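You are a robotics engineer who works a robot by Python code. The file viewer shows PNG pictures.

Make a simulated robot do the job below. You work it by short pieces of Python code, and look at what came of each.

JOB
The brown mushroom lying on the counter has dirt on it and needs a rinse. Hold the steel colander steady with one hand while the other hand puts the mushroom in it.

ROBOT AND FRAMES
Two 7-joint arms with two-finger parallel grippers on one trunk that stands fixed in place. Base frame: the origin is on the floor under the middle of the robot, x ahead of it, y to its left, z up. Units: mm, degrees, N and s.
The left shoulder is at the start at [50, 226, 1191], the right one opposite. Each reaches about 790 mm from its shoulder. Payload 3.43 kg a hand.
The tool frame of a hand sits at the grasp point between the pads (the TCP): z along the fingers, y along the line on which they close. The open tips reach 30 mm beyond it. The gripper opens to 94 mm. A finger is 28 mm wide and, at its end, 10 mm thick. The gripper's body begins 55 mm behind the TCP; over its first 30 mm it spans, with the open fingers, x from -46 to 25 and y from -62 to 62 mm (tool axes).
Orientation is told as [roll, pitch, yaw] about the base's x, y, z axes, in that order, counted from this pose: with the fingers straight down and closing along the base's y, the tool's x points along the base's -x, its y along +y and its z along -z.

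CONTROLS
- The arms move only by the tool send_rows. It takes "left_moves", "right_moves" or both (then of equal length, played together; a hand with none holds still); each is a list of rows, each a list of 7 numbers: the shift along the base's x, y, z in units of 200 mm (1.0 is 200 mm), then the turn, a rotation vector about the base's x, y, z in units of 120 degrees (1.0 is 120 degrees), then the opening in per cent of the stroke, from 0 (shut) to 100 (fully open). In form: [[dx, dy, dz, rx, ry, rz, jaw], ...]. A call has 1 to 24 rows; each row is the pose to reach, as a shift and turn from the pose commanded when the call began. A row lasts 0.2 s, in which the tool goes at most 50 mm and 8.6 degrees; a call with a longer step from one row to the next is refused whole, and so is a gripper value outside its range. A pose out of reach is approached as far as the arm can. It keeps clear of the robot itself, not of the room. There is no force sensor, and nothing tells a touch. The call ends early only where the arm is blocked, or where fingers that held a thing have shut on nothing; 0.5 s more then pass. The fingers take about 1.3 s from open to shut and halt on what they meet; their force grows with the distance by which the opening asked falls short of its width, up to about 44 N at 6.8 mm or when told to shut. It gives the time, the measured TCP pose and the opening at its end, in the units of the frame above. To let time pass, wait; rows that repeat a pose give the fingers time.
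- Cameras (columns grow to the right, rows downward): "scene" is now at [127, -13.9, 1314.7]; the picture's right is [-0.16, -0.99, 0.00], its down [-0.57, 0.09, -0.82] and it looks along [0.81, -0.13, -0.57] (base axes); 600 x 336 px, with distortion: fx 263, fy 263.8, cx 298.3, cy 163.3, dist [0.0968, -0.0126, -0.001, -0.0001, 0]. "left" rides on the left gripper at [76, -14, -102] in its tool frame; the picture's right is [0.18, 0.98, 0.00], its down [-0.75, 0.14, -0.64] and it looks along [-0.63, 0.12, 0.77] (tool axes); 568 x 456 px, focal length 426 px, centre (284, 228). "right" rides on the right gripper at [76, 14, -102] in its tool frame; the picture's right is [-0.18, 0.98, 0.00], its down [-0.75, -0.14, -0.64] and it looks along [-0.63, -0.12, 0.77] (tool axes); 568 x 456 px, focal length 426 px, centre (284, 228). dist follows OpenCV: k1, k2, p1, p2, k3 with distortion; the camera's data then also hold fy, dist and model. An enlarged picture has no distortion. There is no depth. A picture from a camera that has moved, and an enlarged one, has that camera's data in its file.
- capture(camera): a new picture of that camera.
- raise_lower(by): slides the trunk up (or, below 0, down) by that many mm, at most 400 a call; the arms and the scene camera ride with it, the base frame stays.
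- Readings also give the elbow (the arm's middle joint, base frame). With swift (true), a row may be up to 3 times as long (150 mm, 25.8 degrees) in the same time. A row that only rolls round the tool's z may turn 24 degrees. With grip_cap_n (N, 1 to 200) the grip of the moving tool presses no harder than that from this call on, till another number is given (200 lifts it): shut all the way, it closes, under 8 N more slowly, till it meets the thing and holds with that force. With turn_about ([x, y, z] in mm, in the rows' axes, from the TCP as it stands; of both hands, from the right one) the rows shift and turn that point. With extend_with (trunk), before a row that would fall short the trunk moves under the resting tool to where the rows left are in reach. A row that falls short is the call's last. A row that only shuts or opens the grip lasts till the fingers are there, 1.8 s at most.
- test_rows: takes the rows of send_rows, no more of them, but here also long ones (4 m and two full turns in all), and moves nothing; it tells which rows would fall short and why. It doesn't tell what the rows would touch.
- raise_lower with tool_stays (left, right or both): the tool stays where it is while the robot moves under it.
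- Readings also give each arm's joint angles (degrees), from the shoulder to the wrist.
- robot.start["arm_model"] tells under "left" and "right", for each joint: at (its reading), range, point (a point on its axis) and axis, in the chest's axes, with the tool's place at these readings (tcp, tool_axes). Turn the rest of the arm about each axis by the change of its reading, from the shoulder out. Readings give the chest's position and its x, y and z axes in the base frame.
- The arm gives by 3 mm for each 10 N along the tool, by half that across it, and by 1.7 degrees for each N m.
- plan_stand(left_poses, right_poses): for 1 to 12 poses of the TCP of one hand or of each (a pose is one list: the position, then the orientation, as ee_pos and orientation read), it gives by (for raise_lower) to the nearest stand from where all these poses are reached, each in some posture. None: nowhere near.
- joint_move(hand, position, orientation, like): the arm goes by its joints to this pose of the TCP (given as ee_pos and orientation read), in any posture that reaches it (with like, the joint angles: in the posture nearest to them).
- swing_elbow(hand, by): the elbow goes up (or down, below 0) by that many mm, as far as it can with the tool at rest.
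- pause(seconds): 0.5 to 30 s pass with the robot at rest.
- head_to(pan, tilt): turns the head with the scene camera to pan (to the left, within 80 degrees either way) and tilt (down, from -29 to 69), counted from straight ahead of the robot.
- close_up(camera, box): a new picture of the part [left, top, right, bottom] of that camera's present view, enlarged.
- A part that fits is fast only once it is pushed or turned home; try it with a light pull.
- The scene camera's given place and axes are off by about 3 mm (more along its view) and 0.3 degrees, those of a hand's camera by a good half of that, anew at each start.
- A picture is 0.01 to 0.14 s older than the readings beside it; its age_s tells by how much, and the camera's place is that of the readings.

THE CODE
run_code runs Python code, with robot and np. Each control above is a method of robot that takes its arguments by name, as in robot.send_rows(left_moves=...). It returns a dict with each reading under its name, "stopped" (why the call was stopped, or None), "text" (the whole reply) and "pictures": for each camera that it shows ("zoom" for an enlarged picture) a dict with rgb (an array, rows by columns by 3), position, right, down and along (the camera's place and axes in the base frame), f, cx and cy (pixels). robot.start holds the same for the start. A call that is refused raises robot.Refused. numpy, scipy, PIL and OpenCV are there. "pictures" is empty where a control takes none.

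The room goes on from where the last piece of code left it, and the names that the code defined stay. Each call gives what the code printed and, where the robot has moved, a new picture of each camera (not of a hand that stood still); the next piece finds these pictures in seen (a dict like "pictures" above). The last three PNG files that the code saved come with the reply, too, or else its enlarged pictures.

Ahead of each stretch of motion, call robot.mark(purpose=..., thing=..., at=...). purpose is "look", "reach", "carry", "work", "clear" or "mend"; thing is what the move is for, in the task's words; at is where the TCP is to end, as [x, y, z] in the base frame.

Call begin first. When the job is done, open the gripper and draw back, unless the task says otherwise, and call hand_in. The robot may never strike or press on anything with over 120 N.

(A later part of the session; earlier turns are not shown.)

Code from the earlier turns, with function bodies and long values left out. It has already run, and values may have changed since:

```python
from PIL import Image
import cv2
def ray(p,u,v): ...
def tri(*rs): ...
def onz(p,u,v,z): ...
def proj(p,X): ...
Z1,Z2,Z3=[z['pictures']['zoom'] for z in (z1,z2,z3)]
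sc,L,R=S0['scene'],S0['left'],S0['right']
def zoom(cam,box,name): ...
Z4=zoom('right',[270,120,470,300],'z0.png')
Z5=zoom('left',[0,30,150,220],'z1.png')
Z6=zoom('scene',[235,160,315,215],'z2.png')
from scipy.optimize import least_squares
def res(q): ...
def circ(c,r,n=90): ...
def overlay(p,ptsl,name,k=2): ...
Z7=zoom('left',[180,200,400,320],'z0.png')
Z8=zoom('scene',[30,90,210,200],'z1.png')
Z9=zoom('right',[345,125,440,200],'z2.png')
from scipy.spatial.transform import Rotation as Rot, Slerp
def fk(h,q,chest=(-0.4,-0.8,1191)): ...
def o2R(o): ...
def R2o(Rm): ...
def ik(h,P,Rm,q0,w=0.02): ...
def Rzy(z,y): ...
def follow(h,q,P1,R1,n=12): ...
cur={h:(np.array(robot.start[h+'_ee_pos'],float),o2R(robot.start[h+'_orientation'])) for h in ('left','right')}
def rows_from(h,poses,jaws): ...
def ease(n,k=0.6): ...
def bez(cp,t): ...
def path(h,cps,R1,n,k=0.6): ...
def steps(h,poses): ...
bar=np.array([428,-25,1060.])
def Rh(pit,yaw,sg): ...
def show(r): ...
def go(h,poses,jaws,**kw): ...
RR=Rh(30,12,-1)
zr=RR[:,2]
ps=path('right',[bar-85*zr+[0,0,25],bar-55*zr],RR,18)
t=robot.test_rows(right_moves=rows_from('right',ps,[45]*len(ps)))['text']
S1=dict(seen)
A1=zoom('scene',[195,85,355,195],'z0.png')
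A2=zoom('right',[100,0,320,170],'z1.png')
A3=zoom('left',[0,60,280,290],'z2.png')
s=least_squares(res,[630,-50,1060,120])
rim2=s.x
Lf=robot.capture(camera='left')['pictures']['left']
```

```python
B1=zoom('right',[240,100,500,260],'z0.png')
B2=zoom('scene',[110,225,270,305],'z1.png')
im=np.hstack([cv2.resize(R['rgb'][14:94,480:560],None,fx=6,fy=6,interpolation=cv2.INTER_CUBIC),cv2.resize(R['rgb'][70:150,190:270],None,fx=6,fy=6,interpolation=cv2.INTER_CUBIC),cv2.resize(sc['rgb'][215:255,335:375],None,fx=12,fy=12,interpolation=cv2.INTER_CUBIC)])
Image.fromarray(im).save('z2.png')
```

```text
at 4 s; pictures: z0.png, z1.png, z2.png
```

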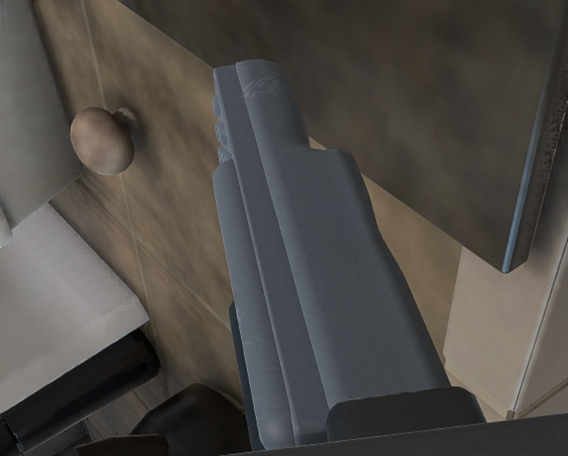

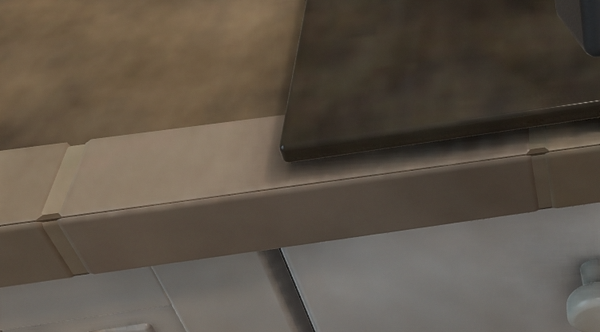

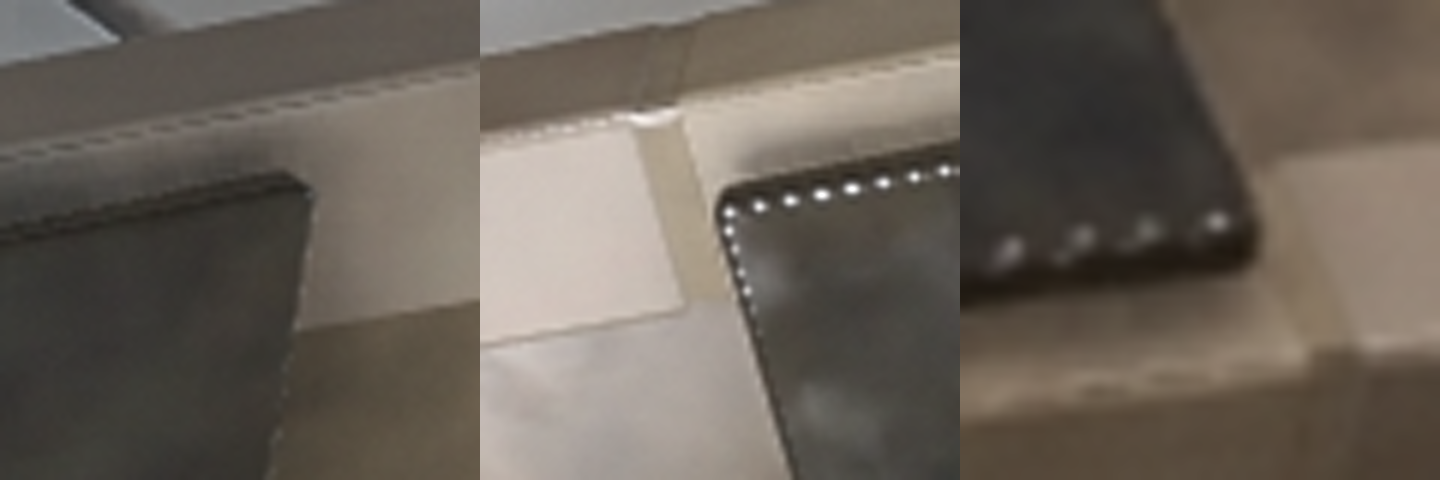

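```python
def adj(p,c):
    q=dict(p);B=np.stack([p['right'],p['down'],p['along']],1)
    q['position']=np.array(p['position'])+B@c[:3]
    B2_=B@Rot.from_rotvec(np.radians(c[3:])).as_matrix()
    q['right'],q['down'],q['along']=B2_.T;return q
PT={'mush':[('s',Z2,280,167),('l',Z3,276,228),('r',A2,482,361.5)],
 'tile':[('l',Z7,356,190),('s',Z8,250,238),('r',B1,135.5,248)],
 'lean':[('l',Z7,502,211),('s',Z8,117,249),('r',B1,149,319)],
 'bFL':[('s',B2,281,149),('r',R,480+313/6-.5,14+195/6-.5),('l',Lf,180,29),('r',B1,504,272)],
 'bFR':[('r',R,190+(724-480)/6-.5,70+212/6-.5),('s',sc,335+(1256-960)/12-.5,215+217/12-.5)],
 'bBL':[('s',A1,102.5,163),('l',A3,353,415)],
 'bot':[('r',Z4,320,229),('l',Z5,141,253)]}
RIM=[[('s',Z1,[(138,146),(463,133),(300,56.5),(300,220),(200,206),(180,91)]),
     ('r',Z4,[(63,400),(110,273),(200,196),(300,155),(405,133)]),
     ('l',Z5,[(0,117),(100,151),(200,214)])],
    [('s',A1,[(125,138),(475,125),(300,53),(300,216),(200,203),(170,81)]),
     ('r',A2,[(40,0),(100,108),(180,225),(262,294),(287,250),(266,110)]),
     ('l',A3,[(0,138),(50,153),(90,174)])]]
sig=np.r_[3,3,5,.3,.3,.3,[1.8,1.8,3,.2,.2,.2]*2]
def BA():
    names=list(PT)
    x0=np.r_[np.zeros(18),576,-27,635,-52,1058,120,np.concatenate([tri(*[ray(p,u,v) for _,p,u,v in PT[n]])[0] for n in names])]
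    def f(x):
        C={'s':x[:6],'l':x[6:12],'r':x[12:18]};r=list(x[:18]/sig)
        for i,n in enumerate(names):
            X=x[24+3*i:27+3*i]
            for c,p,u,v in PT[n]: r+=list((proj(adj(p,C[c]),X)[0]-[u,v])/p['f']/0.0015)
        for k in (0,1):
            cc=circ([x[18+2*k],x[19+2*k],x[22]],x[23],721)
            for c,p,pts in RIM[k]:
                uv=proj(adj(p,C[c]),cc)
                for w in pts:
                    i=np.argmin(np.linalg.norm((uv[:-1]+uv[1:])/2-w,axis=1));d=uv[i+1]-uv[i];d/=np.linalg.norm(d);e=w-uv[i]
                    r.append((d[0]*e[1]-d[1]*e[0])/p['f']/0.002)
        return np.array(r)
    s=least_squares(f,x0,loss='soft_l1');x=s.x
    print('cams',x[:18].reshape(3,6),'rim',x[18:24],'rms',np.sqrt(np.mean(s.fun**2)),abs(s.fun).max())
    out={n:x[24+3*i:27+3*i] for i,n in enumerate(names)};print(out)
    return {'s':x[:6],'l':x[6:12],'r':x[12:18]},x[18:24],out
C,RM,PP=BA()
def T(*o): return tri(*[ray(adj(p,C[c]),u,v) for c,p,u,v in o])
print('old cornerR',T(('r',Z4,284,77),('s',Z6,393,158)),'old cornerL',T(('l',Z5,42,60),('s',Z6,180,172)))
print('root L',T(('r',A2,268,100),('l',A3,43,147),('s',A1,271,222)))
print('corner L',T(('r',A2,322,142),('l',A3,8,93)))
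for z in (1050,1054,1058):
    print(z,'old',[onz(adj(Z9,C['r']),*uv,z) for uv in [(230,127),(430,97)]],[onz(adj(Z6,C['s']),*uv,z) for uv in [(215,179),(360,166)]],'new',[onz(adj(A2,C['r']),*uv,z) for uv in [(292,0),(322,105)]])
print('far handle old',onz(adj(Z1,C['s']),295,49,RM[4]),'new',onz(adj(A1,C['s']),285,45,RM[4]))
print('roots new',onz(adj(A1,C['s']),270,220,RM[4]-4),onz(adj(A1,C['s']),381,208,RM[4]-4))
```

```text
cams [[ 1.2  1.1  0.6 -0.2  0.1  0. ]
 [ 1.1 -0.4 -1.  -0.   0.   0. ]
 [-0.1  1.8  1.2  0.1  0.2  0.1]] rim [ 581.6  -27.4  635.8  -49.6 1055.5  121.1] rms 0.825024098571025 3.1056383419089295
{'mush': array([700.7, 235. , 936.6]), 'tile': array([726.3, 358.6, 920.9]), 'lean': array([735.7, 462.4, 915.4]), 'bFL': array([423.8, 121.9, 929.1]), 'bFR': array([ 424.4, -174.6,  936.8]), 'bBL': array([823.7, 129.9, 929.3]), 'bot': array([579.9, -26.7, 949.5])}
old cornerR (array([ 433.6,  -52.4, 1053.8]), [0.4, 0.4]) old cornerL (array([ 434.6,   -0. , 1055.6]), [0.5, 0.5])
root L (array([ 523.9,  -19.9, 1048.4]), [3.1, 2.3, 1.7])
corner L (array([ 491.4,  -25.6, 1053.4]), [0.2, 0.2])
1050 old [array([ 433.8,  -40.7, 1050. ]), array([ 434.2,  -14.6, 1050. ])] [array([ 436.7,   -8. , 1050. ]), array([ 435.9,  -44.6, 1050. ])] new [array([ 494.1,  -50.2, 1050. ]), array([ 495.3,  -30.3, 1050. ])]
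1054 old [array([ 431.4,  -41.4, 1054. ]), array([ 431.8,  -15.6, 1054. ])] [array([ 431.9,   -8.1, 1054. ]), array([ 431.2,  -44.1, 1054. ])] new [array([ 482.6,  -55.1, 1054. ]), array([ 483.7,  -36.3, 1054. ])]
1058 old [array([ 429.,  -42., 1058.]), array([ 429.5,  -16.6, 1058. ])] [array([ 427.2,   -8.2, 1058. ]), array([ 426.5,  -43.7, 1058. ])] new [array([ 471.2,  -59.9, 1058. ]), array([ 472.2,  -42.3, 1058. ])]
far handle old [ 720.5  -28.2 1055.5] new [ 775.4  -48.3 1055.5]
roots new [ 518.7  -20.1 1051.5] [ 521.   -86.2 1051.5]
at 4 s; pictures: none, as the robot has not moved
```

```python
bar=np.array([488,-52,1053.])
ps=path('right',[bar-65*zr,bar-22*zr],RR,7)
t=robot.test_rows(right_moves=rows_from('right',ps,[45]*len(ps)))['text'];print(steps('right',ps),t,ps[-1][0])
if 'every row' in t:
    robot.mark(purpose='reach',thing='steel colander',at=[float(v) for v in bar-19*zr])
    r=go('right',ps,45)
```

```text
(np.float64(17.546400176134444), np.float64(1.070197481177011e-14)) every row is in reach [ 469.4  -56.6 1063.8]
time: 5.9
left_ee_pos: [341.8, 225.1, 1347.3]
left_orientation: [0.0, -0.1, 0.1]
left_opening: 94.2
left_joint angles: [152.7, 42.3, -108.8, 89.3, -43.8, 115.2, -130.0]
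left_elbow: [162.8, 416.4, 1398.9]
right_ee_pos: [471.0, -56.2, 1063.1]
right_orientation: [-60.3, -6.3, 100.4]
right_opening: 42.2
right_joint angles: [115.9, 28.0, -123.6, 129.3, -152.0, 67.0, -150.4]
right_elbow: [303.6, -349.9, 1301.5]
right joints allow a turn about the tool's z of: [360.0, -50.0]
trunk travel left (down, up): [-218.0, 48.0]
chest position: [-0.4, -0.7, 1190.9]
chest axes: [[1.0, 0.0, 0.0], [0.0, 1.0, -0.0001], [0.0, 0.0001, 1.0]]
head pan, tilt: [-9.1, 35.0]
at 6 s; pictures: scene, right
```

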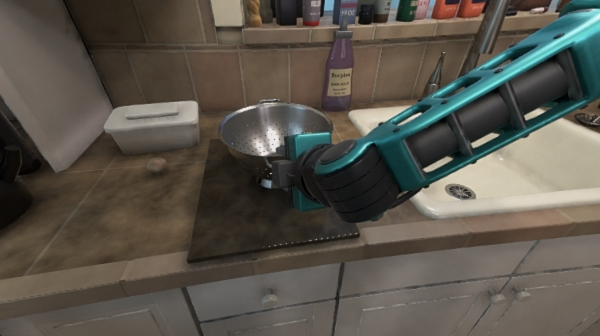

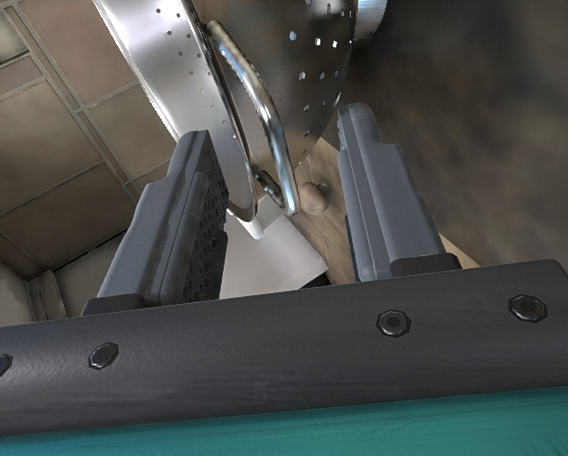

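```python
D1=zoom('right',[130,5,410,230],'z0.png')
Pm=np.array(r['right_ee_pos']);Rm=o2R(r['right_orientation'])
fing=[Pm+Rm@np.array([x,sy*21.1,30]) for x in np.linspace(-14,14,5) for sy in (-1,0,1)]
overlay(adj(D1,C['r']),[circ([RM[2],RM[3],RM[4]],RM[5]),np.array(fing),np.array([bar+[0,y,0] for y in np.linspace(-20,20,5)])],'z0.png')
```

```text
at 6 s; pictures: z0.png
```

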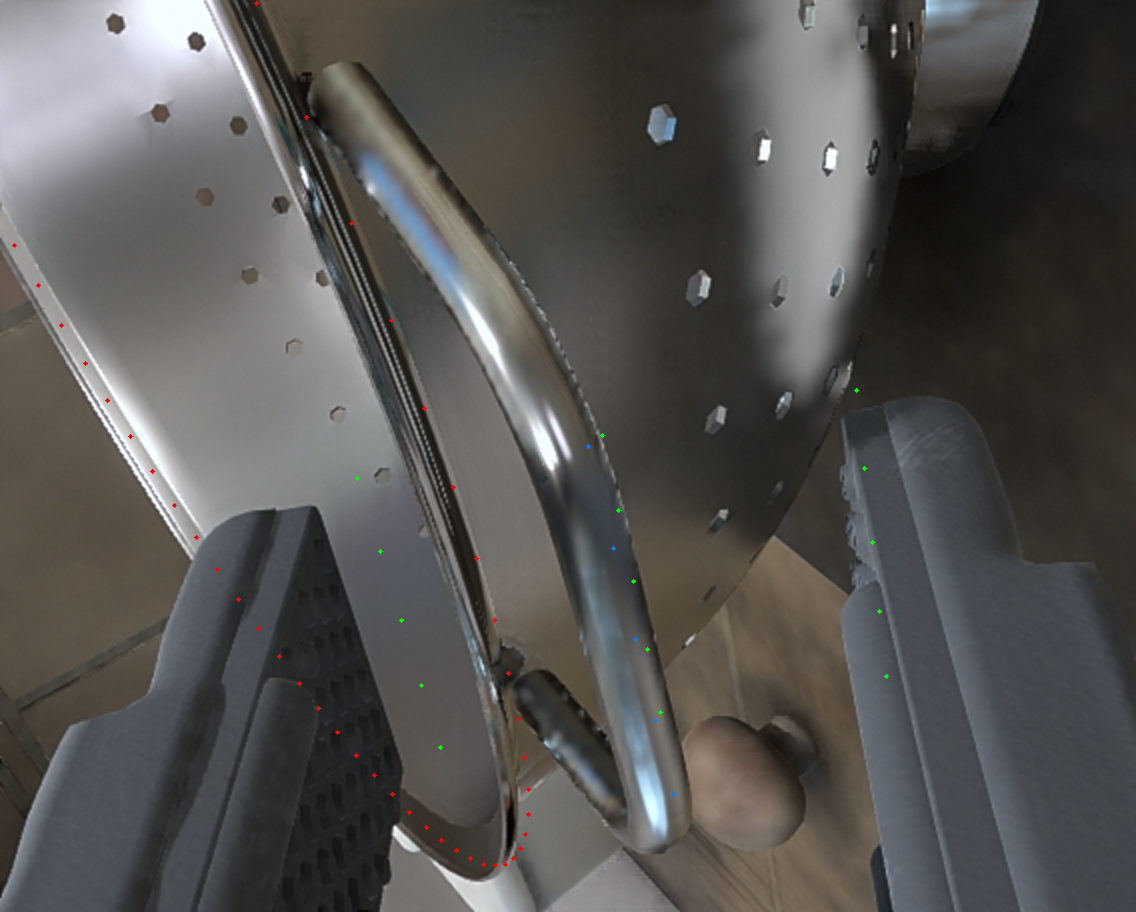

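```python
tl=lambda X:Rm.T@(X-Pm)
for c in (np.zeros(6),C['r']):
    a,d=adj(A2,c),adj(D1,c)
    print('cam in tool',tl(d['position']))
    for n,u,w in [('cornerL',(323,143),(327,414)),('root',(270,91),(254,329)),('mush',(482,361.5),(372,391))]:
        X,e=tri(ray(a,*u),ray(d,*w));print(n,X,e,tl(X))
    # bar line as the cut of two planes
    n1=np.cross(ray(a,292,0)[1],ray(a,320,95)[1]);n2=np.cross(ray(d,296,260)[1],ray(d,319,360)[1])
    for y in (-65,-52,-38):
        X=np.linalg.solve(np.array([n1,n2,[0,1,0]]),[n1@a['position'],n2@d['position'],y]);print('bar',X,tl(X))
    for uv,yy in [((159,253),-21.1),((201,385),-21.1),((421,208),21.1)]:
        o,dd=ray(d,*uv);o=tl(o);dd=Rm.T@dd;print('tip',o+dd*(30-o[2])/dd[2])
    X,e=tri(ray(d,166,42),ray(adj(A1,C['s']),381,208));print('rootR',X,e,tl(X))
    X,e=tri(ray(d,327,410),ray(adj(A3,C['l']),10,95));print('cornerL w/ left',X,e,tl(X))
```

```text
cam in tool [  76.8   13.2 -104.9]
cornerL [ 490.9  -28.1 1054.1] [0.3, 0.3] [-22.9  -2.2  27.1]
root [ 524.   -25.4 1051.6] [1.0, 1.0] [-19.4 -16.7  56.9]
mush [690.8 222.6 943.4] [0.4, 0.4] [-220.    -6.4  303.2]
bar [ 510.5  -65.  1044.3] [17.8 -3.7 40.8]
bar [ 511.9  -52.  1044. ] [ 5.3 -4.1 44.8]
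bar [ 513.3  -38.  1043.6] [-8.1 -4.5 49.1]
tip [ 14.2 -25.1  30. ]
tip [-13.9 -25.4  30. ]
tip [14.  19.8 30. ]
rootR [ 526.2  -87.6 1049.5] [1.3, 1.3] [ 42.1 -16.3  46.7]
cornerL w/ left [ 493.2  -25.6 1052.8] [0.7, 0.7] [-24.8  -2.2  30.3]
cam in tool [  74.7   12.7 -105.2]
cornerL [ 490.4  -26.1 1054.2] [0.5, 0.5] [-25.  -2.  27.]
root [ 523.4  -23.4 1051.6] [1.2, 1.2] [-21.4 -16.4  56.8]
mush [689.9 224.5 942.3] [0.6, 0.6] [-221.9   -4.9  303.4]
bar [ 513.   -65.  1043.2] [18.3 -4.  43.5]
bar [ 514.3  -52.  1042.8] [ 5.9 -4.3 47.5]
bar [ 515.8  -38.  1042.5] [-7.5 -4.7 51.8]
tip [ 12.1 -25.1  30. ]
tip [-16.  -25.3  30. ]
tip [11.9 19.8 30. ]
rootR [ 523.4  -87.  1050.9] [0.9, 0.9] [ 40.8 -16.1  43.8]
cornerL w/ left [ 492.2  -24.7 1053.6] [0.2, 0.2] [-25.9  -2.4  29.2]
at 6 s; pictures: none, as the robot has not moved
```

```python
P1=cur['right'][0]+4*zr+0.7*RR[:,1]+np.array([0,-1.5,0])
robot.mark(purpose='reach',thing='steel colander',at=[float(v) for v in P1])
r=go('right',[(P1,RR),(P1,RR)],[30,0],grip_cap_n=25)
E1=zoom('scene',[195,85,355,195],'z0.png')
```

```text
time: 8.3
left_ee_pos: [341.7, 225.0, 1347.3]
left_orientation: [0.0, -0.1, 0.0]
left_opening: 94.2
left_joint angles: [152.7, 42.3, -108.8, 89.3, -43.8, 115.2, -130.0]
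left_elbow: [165.3, 418.0, 1400.8]
right_ee_pos: [475.0, -56.6, 1059.8]
right_orientation: [-60.3, -5.8, 100.7]
right_opening: 5.4
right_joint angles: [115.5, 27.7, -124.0, 128.6, -152.5, 66.6, -150.8]
right_elbow: [304.6, -353.8, 1298.8]
right joints allow a turn about the tool's z of: [360.0, -50.0]
trunk travel left (down, up): [-218.0, 48.0]
chest position: [-0.4, -0.7, 1190.9]
chest axes: [[1.0, 0.0, 0.0], [0.0, 1.0, -0.0001], [0.0, 0.0001, 1.0]]
head pan, tilt: [-9.1, 35.0]
at 8 s; pictures: scene, right, z0.png
```

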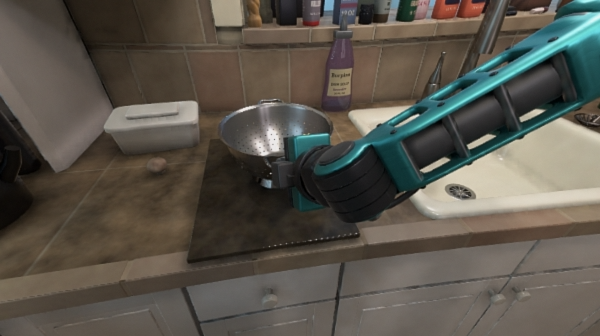

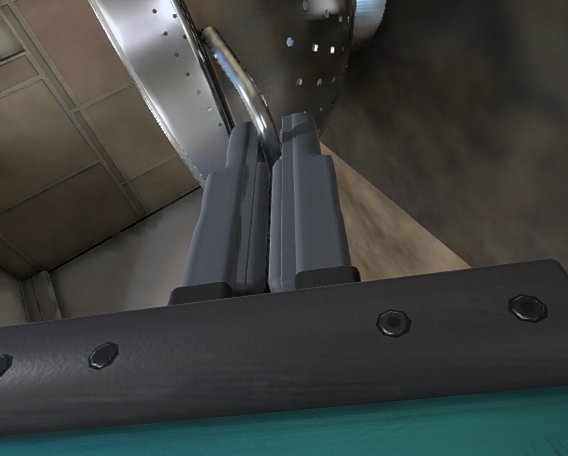

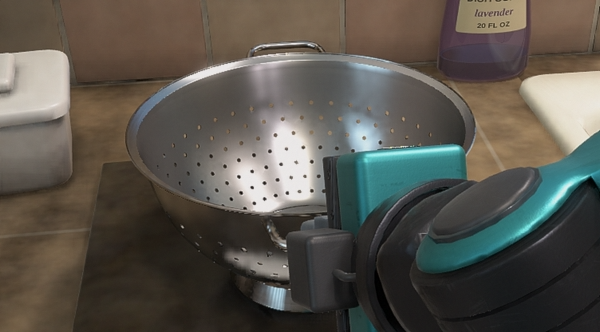

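```python
Pm=np.array(r['right_ee_pos']);Rm=o2R(r['right_orientation'])
F1=zoom('scene',[230,120,410,225],'z0.png')
def boxpts(x0,x1,y0,y1,z0,z1,n=14):
    o=[]
    for t in np.linspace(0,1,n):
        for a in (0,1):
            for b in (0,1):
                o+=[[x0+(x1-x0)*t,(y0,y1)[a],(z0,z1)[b]],[(x0,x1)[a],y0+(y1-y0)*t,(z0,z1)[b]],[(x0,x1)[a],(y0,y1)[b],z0+(z1-z0)*t]]
    return np.array(o)
overlay(adj(F1,C['s']),[Pm+boxpts(-46,25,-62,62,-85,-55)@Rm.T,Pm+np.array([[0,0,z] for z in range(-190,31,10)])@Rm.T,Pm+np.array([[76,14,-102]])@Rm.T],'z0.png')
Image.fromarray(cv2.resize(S1['scene']['rgb'][140:290,235:400],None,fx=5,fy=5,interpolation=cv2.INTER_CUBIC)).save('z1.png')
G1=zoom('left',[200,190,295,265],'z2.png')
ql=np.array(r['left_joint angles'])
def Rl(tilt,az,top):
    a,b=np.radians([tilt,az]);z=[np.sin(a)*np.cos(b),np.sin(a)*np.sin(b),-np.cos(a)]
    return Rzy(z,(-1 if top else 1)*np.array([-np.sin(b),np.cos(b),0]))
for top in (0,1):
  for sgn in (1,-1):
    q=ql
    if top:
        q,e,em=follow('left',q,[520,230,1200],Rl(18,0,0)@Rot.from_euler('z',sgn*90,degrees=True).as_matrix());print(' mid',q,e,em)
    q,e,em=follow('left',q,[690,234,958],Rl(32,0,top));print(top,sgn,'pick',q,e,em,fk('left',q)[2][3])
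    q,e,em=follow('left',q,[630,-50,990],Rl(25,-25,top));print(top,sgn,'place',q,e,em,fk('left',q)[2][3])
```

```text
0 1 pick [  96.8   25.3 -121.9   56.9  -88.1   42.2 -142.4] 0.0 0.0 [ 330.9  339.2 1213.8]
0 1 place [  96.8   -3.9 -113.2   47.9  -80.4   54.8 -152.2] 0.0 0.0 [ 350.3  185.9 1218.7]
0 -1 pick [  96.8   25.3 -121.9   56.9  -88.1   42.2 -142.4] 0.0 0.0 [ 330.9  339.2 1213.8]
0 -1 place [  96.8   -3.9 -113.2   47.9  -80.4   54.8 -152.2] 0.0 0.0 [ 350.3  185.9 1218.7]
 mid [ 154.5   31.1 -147.   118.3  -99.    48.4 -172. ] 106.8 106.8
1 1 pick [  80.5   11.1 -147.     2.  -164.   -61.3 -172. ] 173.2 173.2 [ 343.   272.7 1125.1]
1 1 place [ 116.2   -5.2 -147.    73.  -164.    -9.9 -172. ] 158.3 158.3 [ 327.6  186.6 1309.2]
 mid [ 141.8   36.6 -131.    89.4  -62.    73.1  -51.3] 0.0 0.0
1 -1 pick [ 105.3   17.7 -145.8   57.   -63.9   31.3   33.2] 0.0 0.0 [ 336.5  306.4 1252.1]
1 -1 place [ 104.    -8.5 -132.1   47.9  -58.2   46.6   23.8] 0.0 0.0 [ 342.3  165.3 1250.2]
at 8 s; pictures: z0.png, z1.png, z2.png
```

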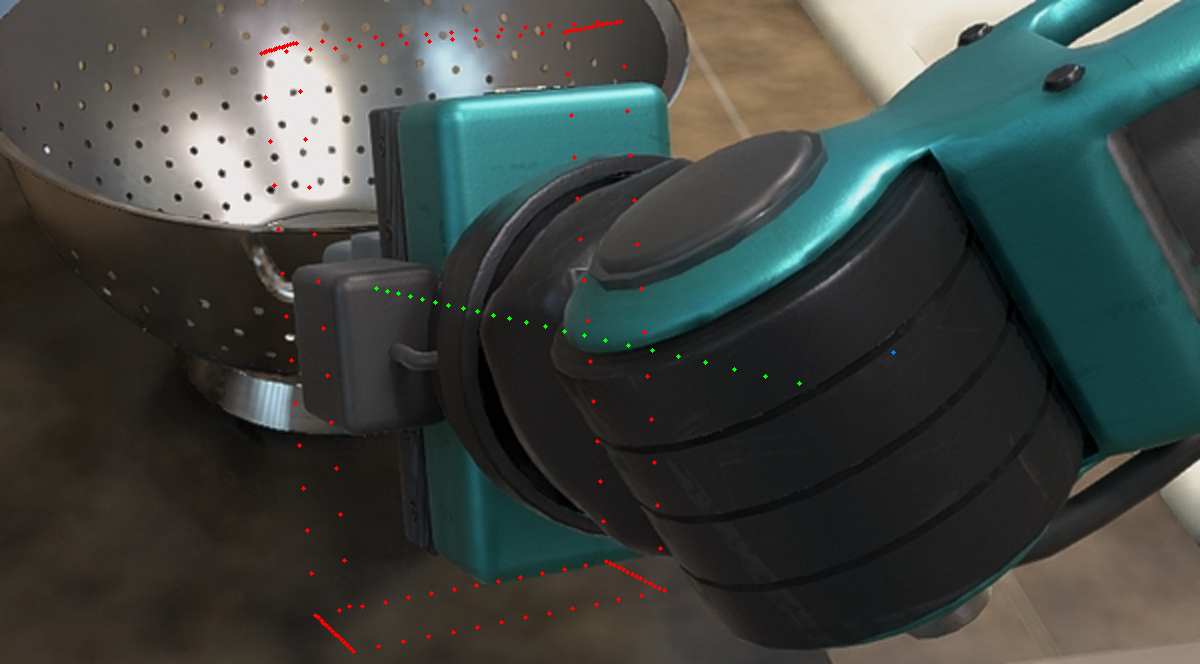

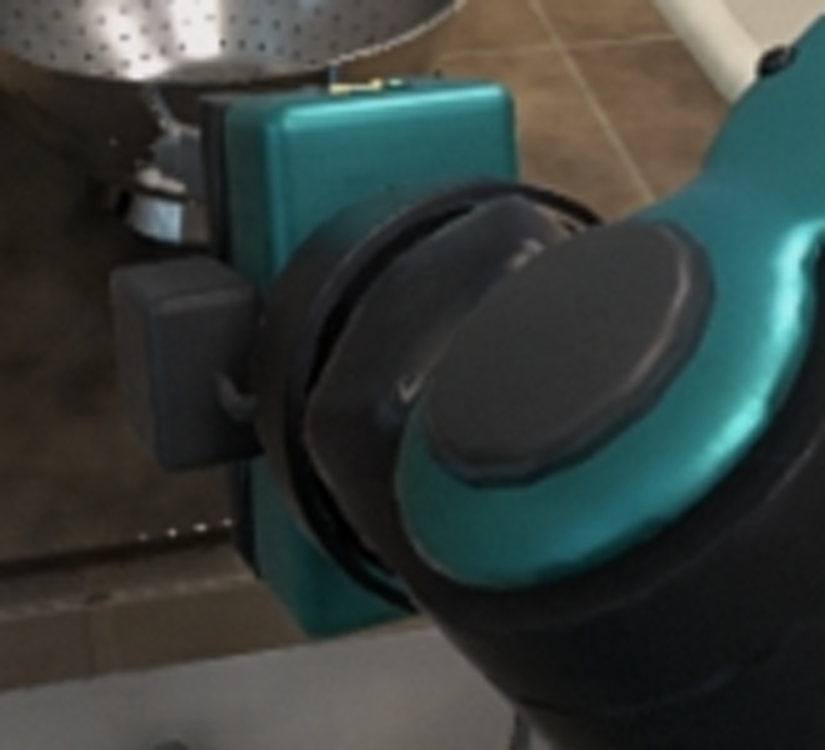

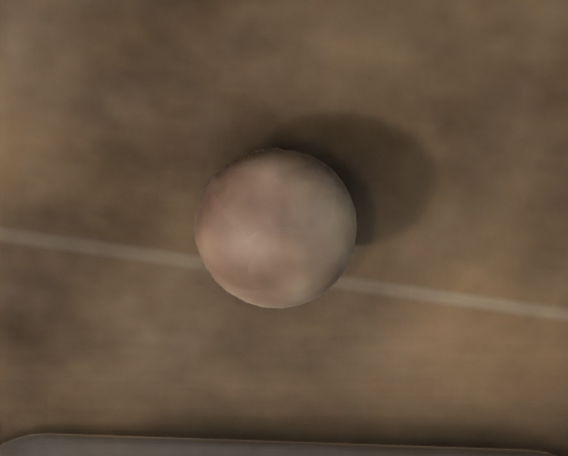

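```python
mush=np.array([694,234,944.])
RL=Rl(27,-18,1);zl=RL[:,2]
ps=path('left',[[470,235,1170],mush-170*zl,mush-80*zl],RL,23,k=0.4)
print(Rot.from_matrix(RL@cur['left'][1].T).as_rotvec(degrees=True))
t=robot.test_rows(left_moves=rows_from('left',ps,[78]*len(ps)))['text'];print(steps('left',ps),t,ps[-1][0])
q=ql
for P,Rm in ps[::2]:
    q,e=ik('left',P,Rm,q);pts=fk('left',q)[2];print(P,q,round(e,1),pts[3],pts[5])
if 'every row' in t and steps('left',ps)[1]<8.6 and Rot.from_matrix(RL@cur['left'][1].T).as_rotvec()[2]>0:
    robot.mark(purpose='reach',thing='brown mushroom',at=[float(v) for v in mush-15*zl])
    r=go('left',ps,np.linspace(100,78,len(ps)))
```

```text
[-38.    6.  157.8]
(np.float64(26.6617938547236), np.float64(8.470783547866615)) every row is in reach [ 659.5  245.2 1015.3]
[ 352.6  225.8 1332.5] [ 151.7   43.1 -110.4   90.5  -44.6  112.3 -126.5] 0.0 [ 167.1  418.8 1394.1] [ 352.7  229.4 1522.5]
[ 379.5  228.2 1298.6] [ 148.7   44.6 -114.    91.9  -46.5  105.8 -118.5] 0.0 [ 175.5  425.1 1382.7] [ 379.4  240.4 1488.2]
[ 411.9  231.3 1261.4] [ 145.1   45.5 -117.8   91.9  -48.6   98.3 -109.4] 0.0 [ 186.5  429.  1370.7] [ 409.6  253.6 1450. ]
[ 448.3  235.  1223.6] [ 140.8   45.5 -121.6   90.1  -50.2   90.2  -99.3] 0.0 [ 200.1  429.5 1358.8] [ 440.7  267.6 1410.6]
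[ 486.7  238.9 1187. ] [ 136.1   44.6 -124.8   86.8  -51.1   81.8  -88.4] 0.0 [ 215.8  426.3 1347.4] [ 470.8  280.7 1371.7]
[ 524.9  242.7 1152.9] [ 131.4   42.8 -127.6   82.6  -51.2   73.5  -76.8] 0.0 [ 233.   419.7 1336.3] [ 498.   291.  1334.7]
[ 560.7  245.9 1121.9] [ 126.9   40.4 -130.1   78.   -50.6   65.6  -64.3] 0.0 [ 250.3  410.  1325.5] [ 521.4  297.2 1300.6]
[ 592.2  248.  1094.1] [ 122.9   37.5 -132.6   73.6  -49.8   58.4  -51.1] 0.0 [ 266.8  398.  1315.6] [ 540.4  298.6 1269.8]
[ 618.   248.9 1069.5] [ 119.7   34.2 -135.4   69.9  -48.8   51.9  -37.5] 0.0 [ 281.6  384.1 1307.1] [ 555.1  295.4 1242.7]
[ 637.7  248.5 1048.1] [ 117.3   30.9 -138.6   66.9  -48.    46.5  -23.9] 0.0 [ 294.2  369.3 1300.5] [ 565.8  288.7 1219.3]
[ 651.2  247.1 1029.9] [ 115.6   27.6 -141.9   64.7  -47.1   42.1  -11.3] 0.0 [ 304.4  354.5 1295.7] [ 573.   280.2 1199.8]
[ 659.5  245.2 1015.3] [ 114.5   24.6 -145.1   63.3  -46.3   38.8   -0.5] 0.0 [ 312.1  341.1 1292.4] [ 577.3  271.7 1184.5]
time: 13.4
left_ee_pos: [659.8, 245.5, 1015.1]
left_orientation: [-0.1, 27.0, 162.1]
left_opening: 74.4
left_joint angles: [107.5, 30.9, -127.5, 63.2, -66.4, 46.2, 7.4]
left_elbow: [312.6, 368.3, 1260.6]
right_ee_pos: [474.8, -56.7, 1059.9]
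right_orientation: [-60.3, -5.8, 100.7]
right_opening: 5.4
right_joint angles: [115.4, 27.7, -124.0, 128.6, -152.7, 66.6, -150.7]
right_elbow: [304.8, -353.0, 1300.9]
left joints allow a turn about the tool's z of: [180.0, -170.0]
trunk travel left (down, up): [-218.0, 48.0]
chest position: [0.6, 0.5, 1192.3]
chest axes: [[1.0, 0.0, 0.0], [0.0, 1.0, -0.0001], [0.0, 0.0001, 1.0]]
head pan, tilt: [-9.1, 35.0]
at 13 s; pictures: scene, left
```

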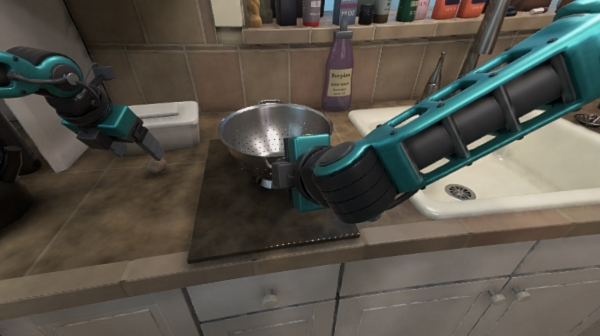

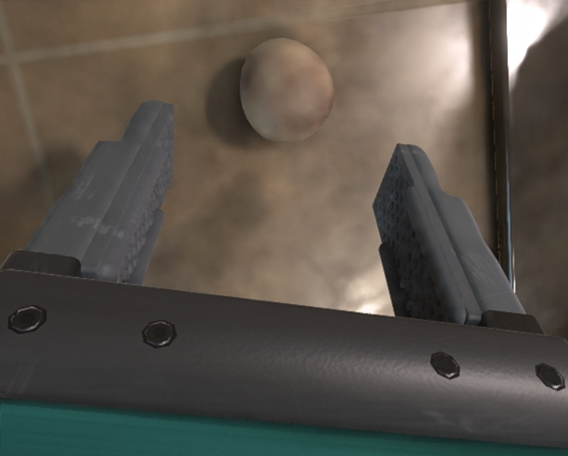

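```python
H=seen['left'];Pm=np.array(r['left_ee_pos']);Rm=o2R(r['left_orientation'])
print('cam in tool',tl(H['position']))
print('mush',tri(ray(H,287,90.5),ray(Z3,276,228)),tri(ray(H,287,90.5),ray(Z2,280,167)),tri(ray(H,287,90.5),ray(A2,482,361.5)))
print('tile',tri(ray(H,13,58),ray(Z7,356,190)),tri(ray(H,13,58),ray(Z8,250,238)))
PT['mush']+=[('l',H,287,90.5),('r',D1,372,391)];PT['tile']=PT['tile'][:2]+[('l',H,13,58)];PT.pop('lean')
C,RM,PP=BA()
for uv in [(174,104),(398,143),(373,205)]:
    o,dd=ray(H,*uv);o=tl(o);dd=Rm.T@dd;print('tip',o+dd*(30-o[2])/dd[2])
print(tl(PP['mush']),'diam',93/H['f']*((PP['mush']-H['position'])@H['along']))
J1=zoom('scene',[90,110,210,190],'z0.png')
```

```text
cam in tool [  75.7  -14.5 -103.7]
mush (array([696.8, 233.2, 941.1]), [0.1, 0.1]) (array([696.2, 234.2, 943.7]), [0.9, 0.9]) (array([698.2, 231.7, 938.9]), [1.7, 1.7])
tile (array([730.3, 357.4, 920.2]), [0.8, 0.8]) (array([729. , 357.8, 922.5]), [2.2, 2.2])
cams [[ 1.1  1.   1.2 -0.1  0.2  0. ]
 [ 0.2 -0.5 -1.1 -0.  -0.1  0.1]
 [-0.7  1.7  1.1  0.   0.2  0. ]] rim [ 580.7  -28.2  634.6  -50.2 1056.5  120.7] rms 0.6268253123503453 2.8263654340913487
{'mush': array([697.7, 232.8, 939.3]), 'tile': array([731.5, 357.9, 918.1]), 'bFL': array([423.3, 120.4, 930.7]), 'bFR': array([ 424.2, -175. ,  937.8]), 'bBL': array([821.6, 128. , 931. ]), 'bot': array([578.3, -27.6, 951.7])}
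tip [ 11.  -39.5  30. ]
tip [11.3 38.1 30. ]
tip [-16.4  38.1  30. ]
[ 1.2  0.6 85.7] diam 42.38307681370793
at 13 s; pictures: z0.png
```

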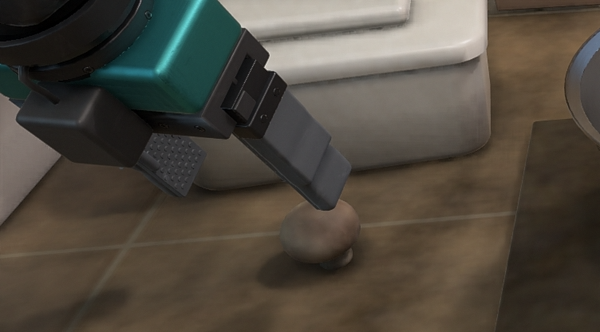

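```python
mush=np.array([697,233,941.])
PG=mush-18*zl+2*RL[:,0];print(PG)
robot.mark(purpose='reach',thing='brown mushroom',at=[float(v) for v in PG])
ps=path('left',[PG],RL,5)
r=go('left',ps+[ps[-1]],[78,76,73,70,66,0],grip_cap_n=7)
J2=zoom('scene',[110,125,200,185],'z0.png')
```

```text
[690.9 235.  957.9]
time: 16.4
left_ee_pos: [691.8, 236.3, 957.3]
left_orientation: [0.1, 27.1, 162.2]
left_opening: 41.1
left_joint angles: [95.9, 23.4, -123.4, 46.8, -63.5, 44.9, -0.4]
left_elbow: [333.5, 331.3, 1209.1]
right_ee_pos: [474.8, -56.7, 1059.9]
right_orientation: [-60.3, -5.8, 100.7]
right_opening: 5.4
right_joint angles: [115.4, 27.7, -124.0, 128.6, -152.7, 66.7, -150.7]
right_elbow: [304.8, -353.0, 1300.9]
left joints allow a turn about the tool's z of: [170.0, -180.0]
trunk travel left (down, up): [-218.0, 48.0]
chest position: [0.6, 0.4, 1192.3]
chest axes: [[1.0, 0.0, 0.0], [0.0, 1.0, -0.0001], [0.0, 0.0001, 1.0]]
head pan, tilt: [-9.1, 35.0]
at 16 s; pictures: scene, left, z0.png
```

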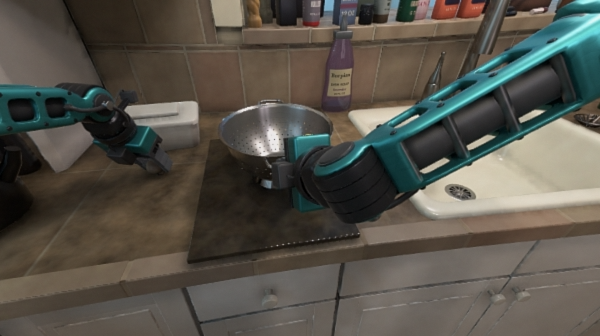

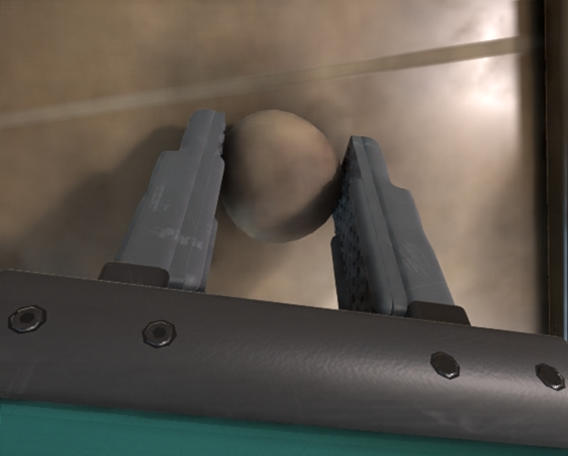

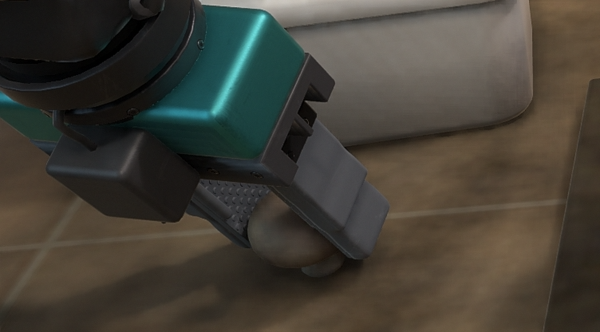

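```python
col=np.array([635,-51,950.])
RP=Rl(27,-24,1)
off=RP@(RL.T@(PG-np.array([697,233,920.])))
PPl=col+off;print(PPl)
ps=path('left',[[680,242,1110],[650,200,1200],[618,-20,1200],[PPl[0]-8,PPl[1]+3,1100]],RP,17)
hand=np.vstack([boxpts(-14,14,-38,38,-55,30),boxpts(-46,25,-62,62,-110,-55),boxpts(-25,21,-21,21,0,42)])
rc=circ([635,-51,1056],121,180)
for P,Rm in ps:
    W=P+hand@Rm.T;print(P,round(np.linalg.norm(W[:,None]-rc[None],axis=2).min()))
print('place clearance',np.linalg.norm((PPl+hand@RP.T)[:,None]-circ([635,-51,1054],112,180)[None],axis=2).min())
t=robot.test_rows(left_moves=rows_from('left',ps+[(PPl,RP)],[0]*18))['text'];print(steps('left',ps),t)
```

```text
[629.2 -48.4 987.9]
[689.5 235.5 975.6] 111
[687.3 235.3 998.7] 109
[ 684.2  233.3 1025.4] 111
[ 679.9  228.2 1053.9] 117
[ 674.6  218.8 1082.1] 110
[ 668.4  204.  1108.5] 99
[ 661.4  183.4 1131.2] 89
[ 654.   157.2 1149.2] 79
[ 646.6  126.6 1161.5] 68
[ 639.6   93.3 1167.7] 63
[ 633.5   59.7 1167.8] 63
[ 628.5   28.5 1162.4] 61
[ 624.8    1.8 1152.5] 67
[ 622.4  -18.9 1139.4] 74
[ 621.3  -33.1 1125.1] 78
[ 621.   -41.4 1111.3] 80
[ 621.2  -45.4 1100. ] 75
place clearance 2.1065904920070264
(np.float64(34.57029598705777), np.float64(0.4584571544880935)) every row is in reach
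at 16 s; pictures: scene
```

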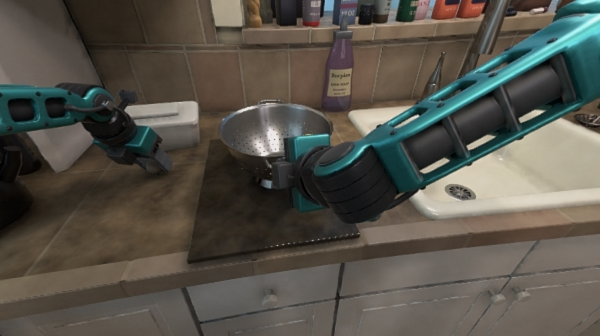

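```python
RP=Rl(24,-24,1)
off=RP@(RL.T@(PG-np.array([697,233,920.])))
PPl=col+off+[5,-2,0];print(PPl)
ps=path('left',[[680,242,1100],[650,200,1185],[622,-25,1190],[PPl[0]-8,PPl[1]+3,1090]],RP,16)
print('min clearance',min(np.linalg.norm((P+hand@Rm.T)[:,None]-rc[None],axis=2).min() for P,Rm in ps))
print('place clearance',np.linalg.norm((PPl+hand@RP.T)[:,None]-circ([635,-51,1054],112,180)[None],axis=2).min())
t=robot.test_rows(left_moves=rows_from('left',ps+[(PPl,RP)],[0]*17))['text'];print(steps('left',ps),t)
if 'every row' in t:
    robot.mark(purpose='carry',thing='brown mushroom',at=[float(v) for v in PPl])
    r=go('left',ps,0)
```

```text
[636.  -51.2 988.2]
min clearance 50.81290451262789
place clearance 11.10558342033924
(np.float64(36.97780546392039), np.float64(0.5430266326379088)) every row is in reach
time: 20.0
left_ee_pos: [628.5, -47.3, 1089.4]
left_orientation: [-0.1, 24.1, 155.8]
left_opening: 41.1
left_joint angles: [110.1, -6.1, -119.5, 45.6, -63.0, 61.1, 23.0]
left_elbow: [335.4, 175.1, 1282.8]
right_ee_pos: [475.0, -56.7, 1059.8]
right_orientation: [-60.3, -5.8, 100.7]
right_opening: 5.4
right_joint angles: [115.5, 27.7, -124.0, 128.6, -152.6, 66.6, -150.7]
right_elbow: [304.8, -353.0, 1300.9]
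left joints allow a turn about the tool's z of: [190.0, -160.0]
trunk travel left (down, up): [-218.0, 48.0]
chest position: [1.0, 0.9, 1191.0]
chest axes: [[1.0, 0.0, -0.0001], [0.0, 1.0, 0.0], [0.0001, 0.0, 1.0]]
head pan, tilt: [-9.1, 35.0]
at 20 s; pictures: scene, left
```

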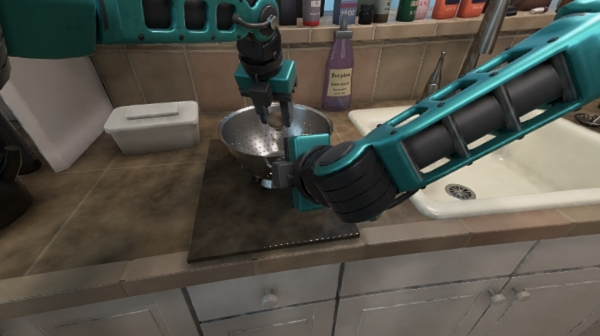

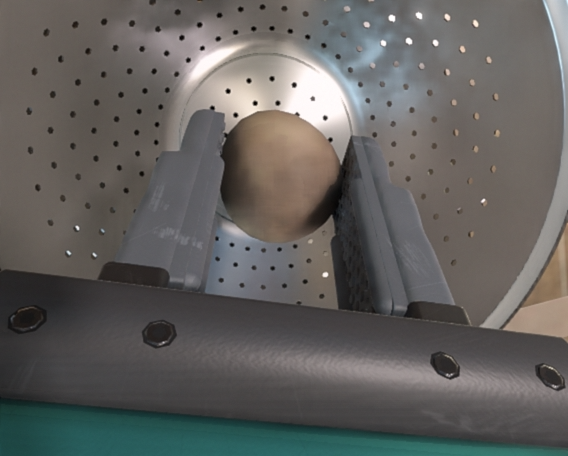

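```python
K=seen['left']
ob=[(0,'r',Z4,[(206.5,236),(305,312),(240,296),(400,283),(433,195),(410,154)]),
    (0,'l',Z5,[(36,222),(60,178),(55,278),(88,310)]),
    (0,'s',Z6,[(280,39),(200,55),(360,54)]),
    (1,'l',K,[(265,53),(179,142),(352,130),(205,77),(329,79),(228,218)]),
    (1,'s',A1,[(308,205.5)])]
def f(x):
    o=[]
    for k,c,p,pts in ob:
        for uv in pts:
            X=onz(adj(p,C[c]),*uv,x[4]);o.append(np.hypot(X[0]-x[2*k],X[1]-x[2*k+1])-x[5])
    return o
s=least_squares(f,[580,-28,635,-51,950,52]);print(s.x,np.round(s.fun,1))
K1=zoom('scene',[225,85,325,150],'z0.png')
Pm=np.array(r['left_ee_pos']);Rm=o2R(r['left_orientation'])
overlay(adj(K1,C['s']),[np.array([Pm-off]),Pm+np.array([[x,y,30] for x in(-14,14) for y in (-21,21)])@Rm.T],'z0.png')
```

```text
[580.7 -27.3 634.8 -48.6 950.5  53.3] [-0.  -1.4 -0.2  1.8 -0.8  0.6  0.5 -0.3  0.8 -0.   0.3 -0.5  0.1 -0.5
  0.3 -0.1  0.2  0.3 -0.6 -0.3]
at 20 s; pictures: z0.png
```

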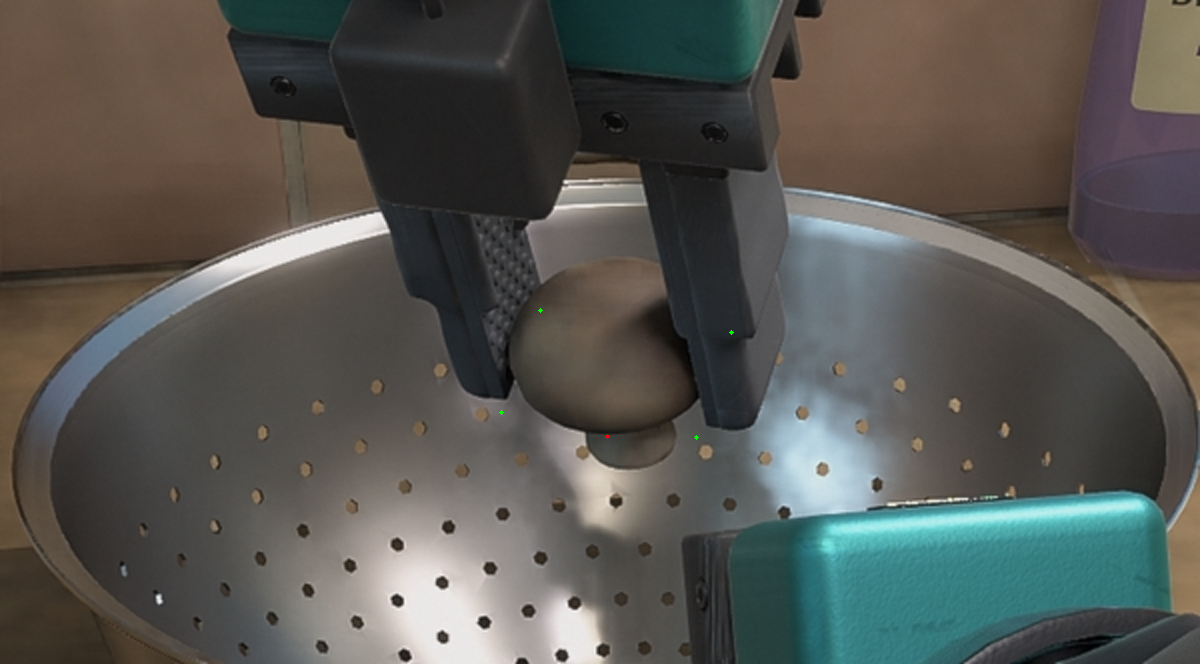

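```python
PPl=np.array([635,-50,992.])
robot.mark(purpose='carry',thing='brown mushroom',at=[float(v) for v in PPl])
r=go('left',path('left',[PPl],RP,7,k=0.9),0)
K2=zoom('scene',[215,85,345,195],'z0.png')
```

```text
time: 22.0
left_ee_pos: [634.9, -49.7, 996.6]
left_orientation: [0.1, 24.8, 156.0]
left_opening: 41.3
left_joint angles: [100.4, -7.4, -123.1, 44.3, -67.6, 52.1, 24.8]
left_elbow: [345.7, 168.7, 1235.7]
right_ee_pos: [474.9, -56.7, 1059.7]
right_orientation: [-60.3, -5.8, 100.7]
right_opening: 5.4
right_joint angles: [115.4, 27.7, -124.1, 128.5, -152.6, 66.5, -150.8]
right_elbow: [303.6, -351.9, 1299.8]
left joints allow a turn about the tool's z of: [190.0, -150.0]
trunk travel left (down, up): [-218.0, 48.0]
chest position: [-0.2, -0.1, 1191.1]
chest axes: [[1.0, 0.0, 0.0009], [0.0, 1.0, -0.0001], [-0.0009, 0.0001, 1.0]]
head pan, tilt: [-9.1, 35.0]
at 22 s; pictures: scene, left, z0.png
```

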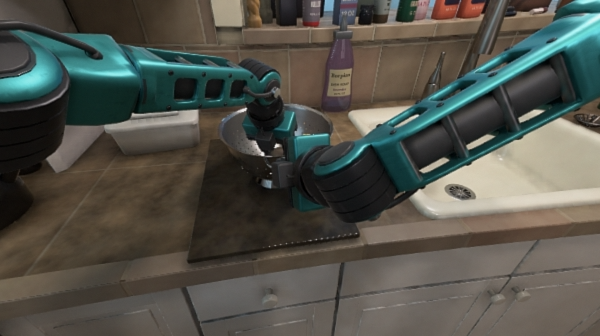

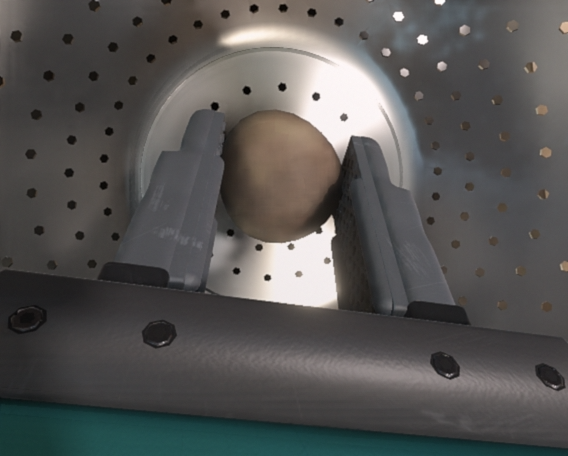

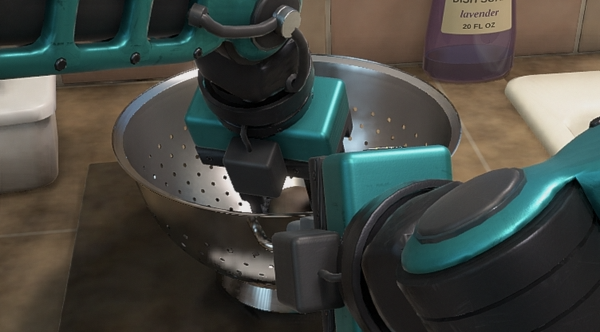

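```python
Pend=np.array([560,70,1190.])
robot.mark(purpose='clear',thing='brown mushroom',at=[float(v) for v in Pend])
Pa=PPl+[0,0,4]
ps=[(Pa,RP),(Pa,RP)]+[(bez([Pa,Pa+[-5,2,110],[615,-35,1185],Pend],t),RP) for t in ease(12,0.7)]
print('min clearance',[round(np.linalg.norm((P+hand@Rm.T)[:,None]-rc[None],axis=2).min()) for P,Rm in ps])
t=robot.test_rows(left_moves=rows_from('left',ps,[70]*len(ps)))['text'];print(steps('left',ps),t)
if 'every row' in t:
    r=go('left',ps,[0]+[70]*(len(ps)-1))
    K3=zoom('scene',[195,85,355,195],'z0.png')
```

```text
min clearance [20, 20, 24, 29, 39, 60, 75, 77, 77, 76, 77, 82, 85, 87]
(np.float64(28.10402156058209), np.float64(2.335027402105506e-15)) every row is in reach
time: 25.7
left_ee_pos: [561.0, 69.9, 1190.0]
left_orientation: [0.2, 24.3, 155.9]
left_opening: 66.2
left_joint angles: [129.3, 19.7, -118.4, 78.7, -62.3, 64.5, 27.0]
left_elbow: [279.2, 313.7, 1364.5]
right_ee_pos: [475.0, -56.7, 1059.8]
right_orientation: [-60.3, -5.8, 100.7]
right_opening: 5.4
right_joint angles: [115.6, 27.8, -123.9, 128.6, -152.4, 66.6, -150.8]
right_elbow: [300.4, -354.4, 1298.7]
left joints allow a turn about the tool's z of: [200.0, -160.0]
trunk travel left (down, up): [-218.0, 48.0]
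chest position: [-0.2, 0.3, 1190.4]
chest axes: [[1.0, 0.0, -0.0001], [0.0, 1.0, 0.0], [0.0001, 0.0, 1.0]]
head pan, tilt: [-9.1, 35.0]
at 26 s; pictures: scene, left, z0.png
```

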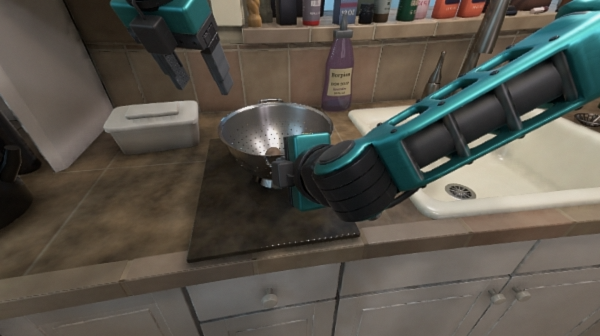

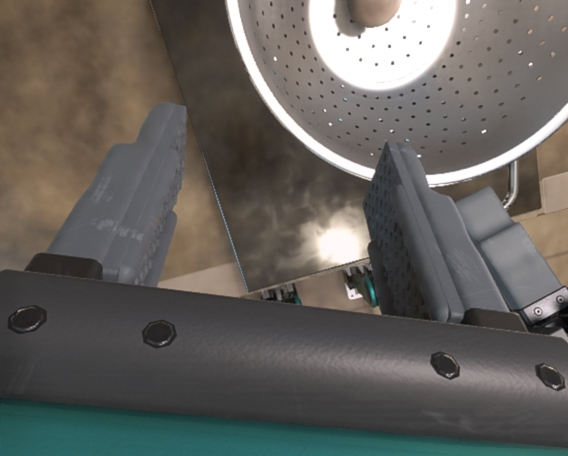

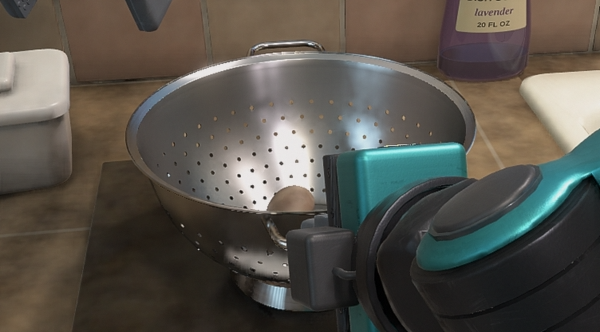

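```python
P0=cur['right'][0];Pend=np.array([402,-62,1110.])
ps=[(P0,RR)]+[(bez([P0,P0-45*zr,Pend],t),RR) for t in ease(6,0.7)]
jw=[50,50,55,65,80,90,100]
t=robot.test_rows(right_moves=rows_from('right',ps,jw))['text'];print(t)
if 'every row' in t:
    robot.mark(purpose='clear',thing='steel colander',at=[float(v) for v in Pend])
    r=go('right',ps,jw)
    K4=zoom('scene',[195,85,355,195],'z0.png')
    Image.fromarray(robot.capture(camera='left')['pictures']['left']['rgb']).save('z1.png')
```

```text
every row is in reach
time: 28.1
left_ee_pos: [560.9, 69.9, 1190.2]
left_orientation: [0.2, 24.3, 156.0]
left_opening: 66.2
left_joint angles: [129.3, 19.6, -118.4, 78.6, -62.3, 64.6, 26.9]
left_elbow: [283.8, 309.5, 1366.9]
right_ee_pos: [402.0, -61.5, 1109.7]
right_orientation: [-60.9, -6.0, 100.5]
right_opening: 93.5
right_joint angles: [124.4, 29.7, -117.4, 142.8, -141.8, 75.9, -148.5]
right_elbow: [277.3, -360.5, 1334.0]
right joints allow a turn about the tool's z of: [360.0, -70.0]
trunk travel left (down, up): [-218.0, 48.0]
chest position: [-0.5, 0.4, 1190.4]
chest axes: [[1.0, 0.0, 0.0002], [0.0, 1.0, -0.0002], [-0.0002, 0.0002, 1.0]]
head pan, tilt: [-9.1, 35.0]
at 28 s; pictures: scene, right, z0.png, z1.png
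```

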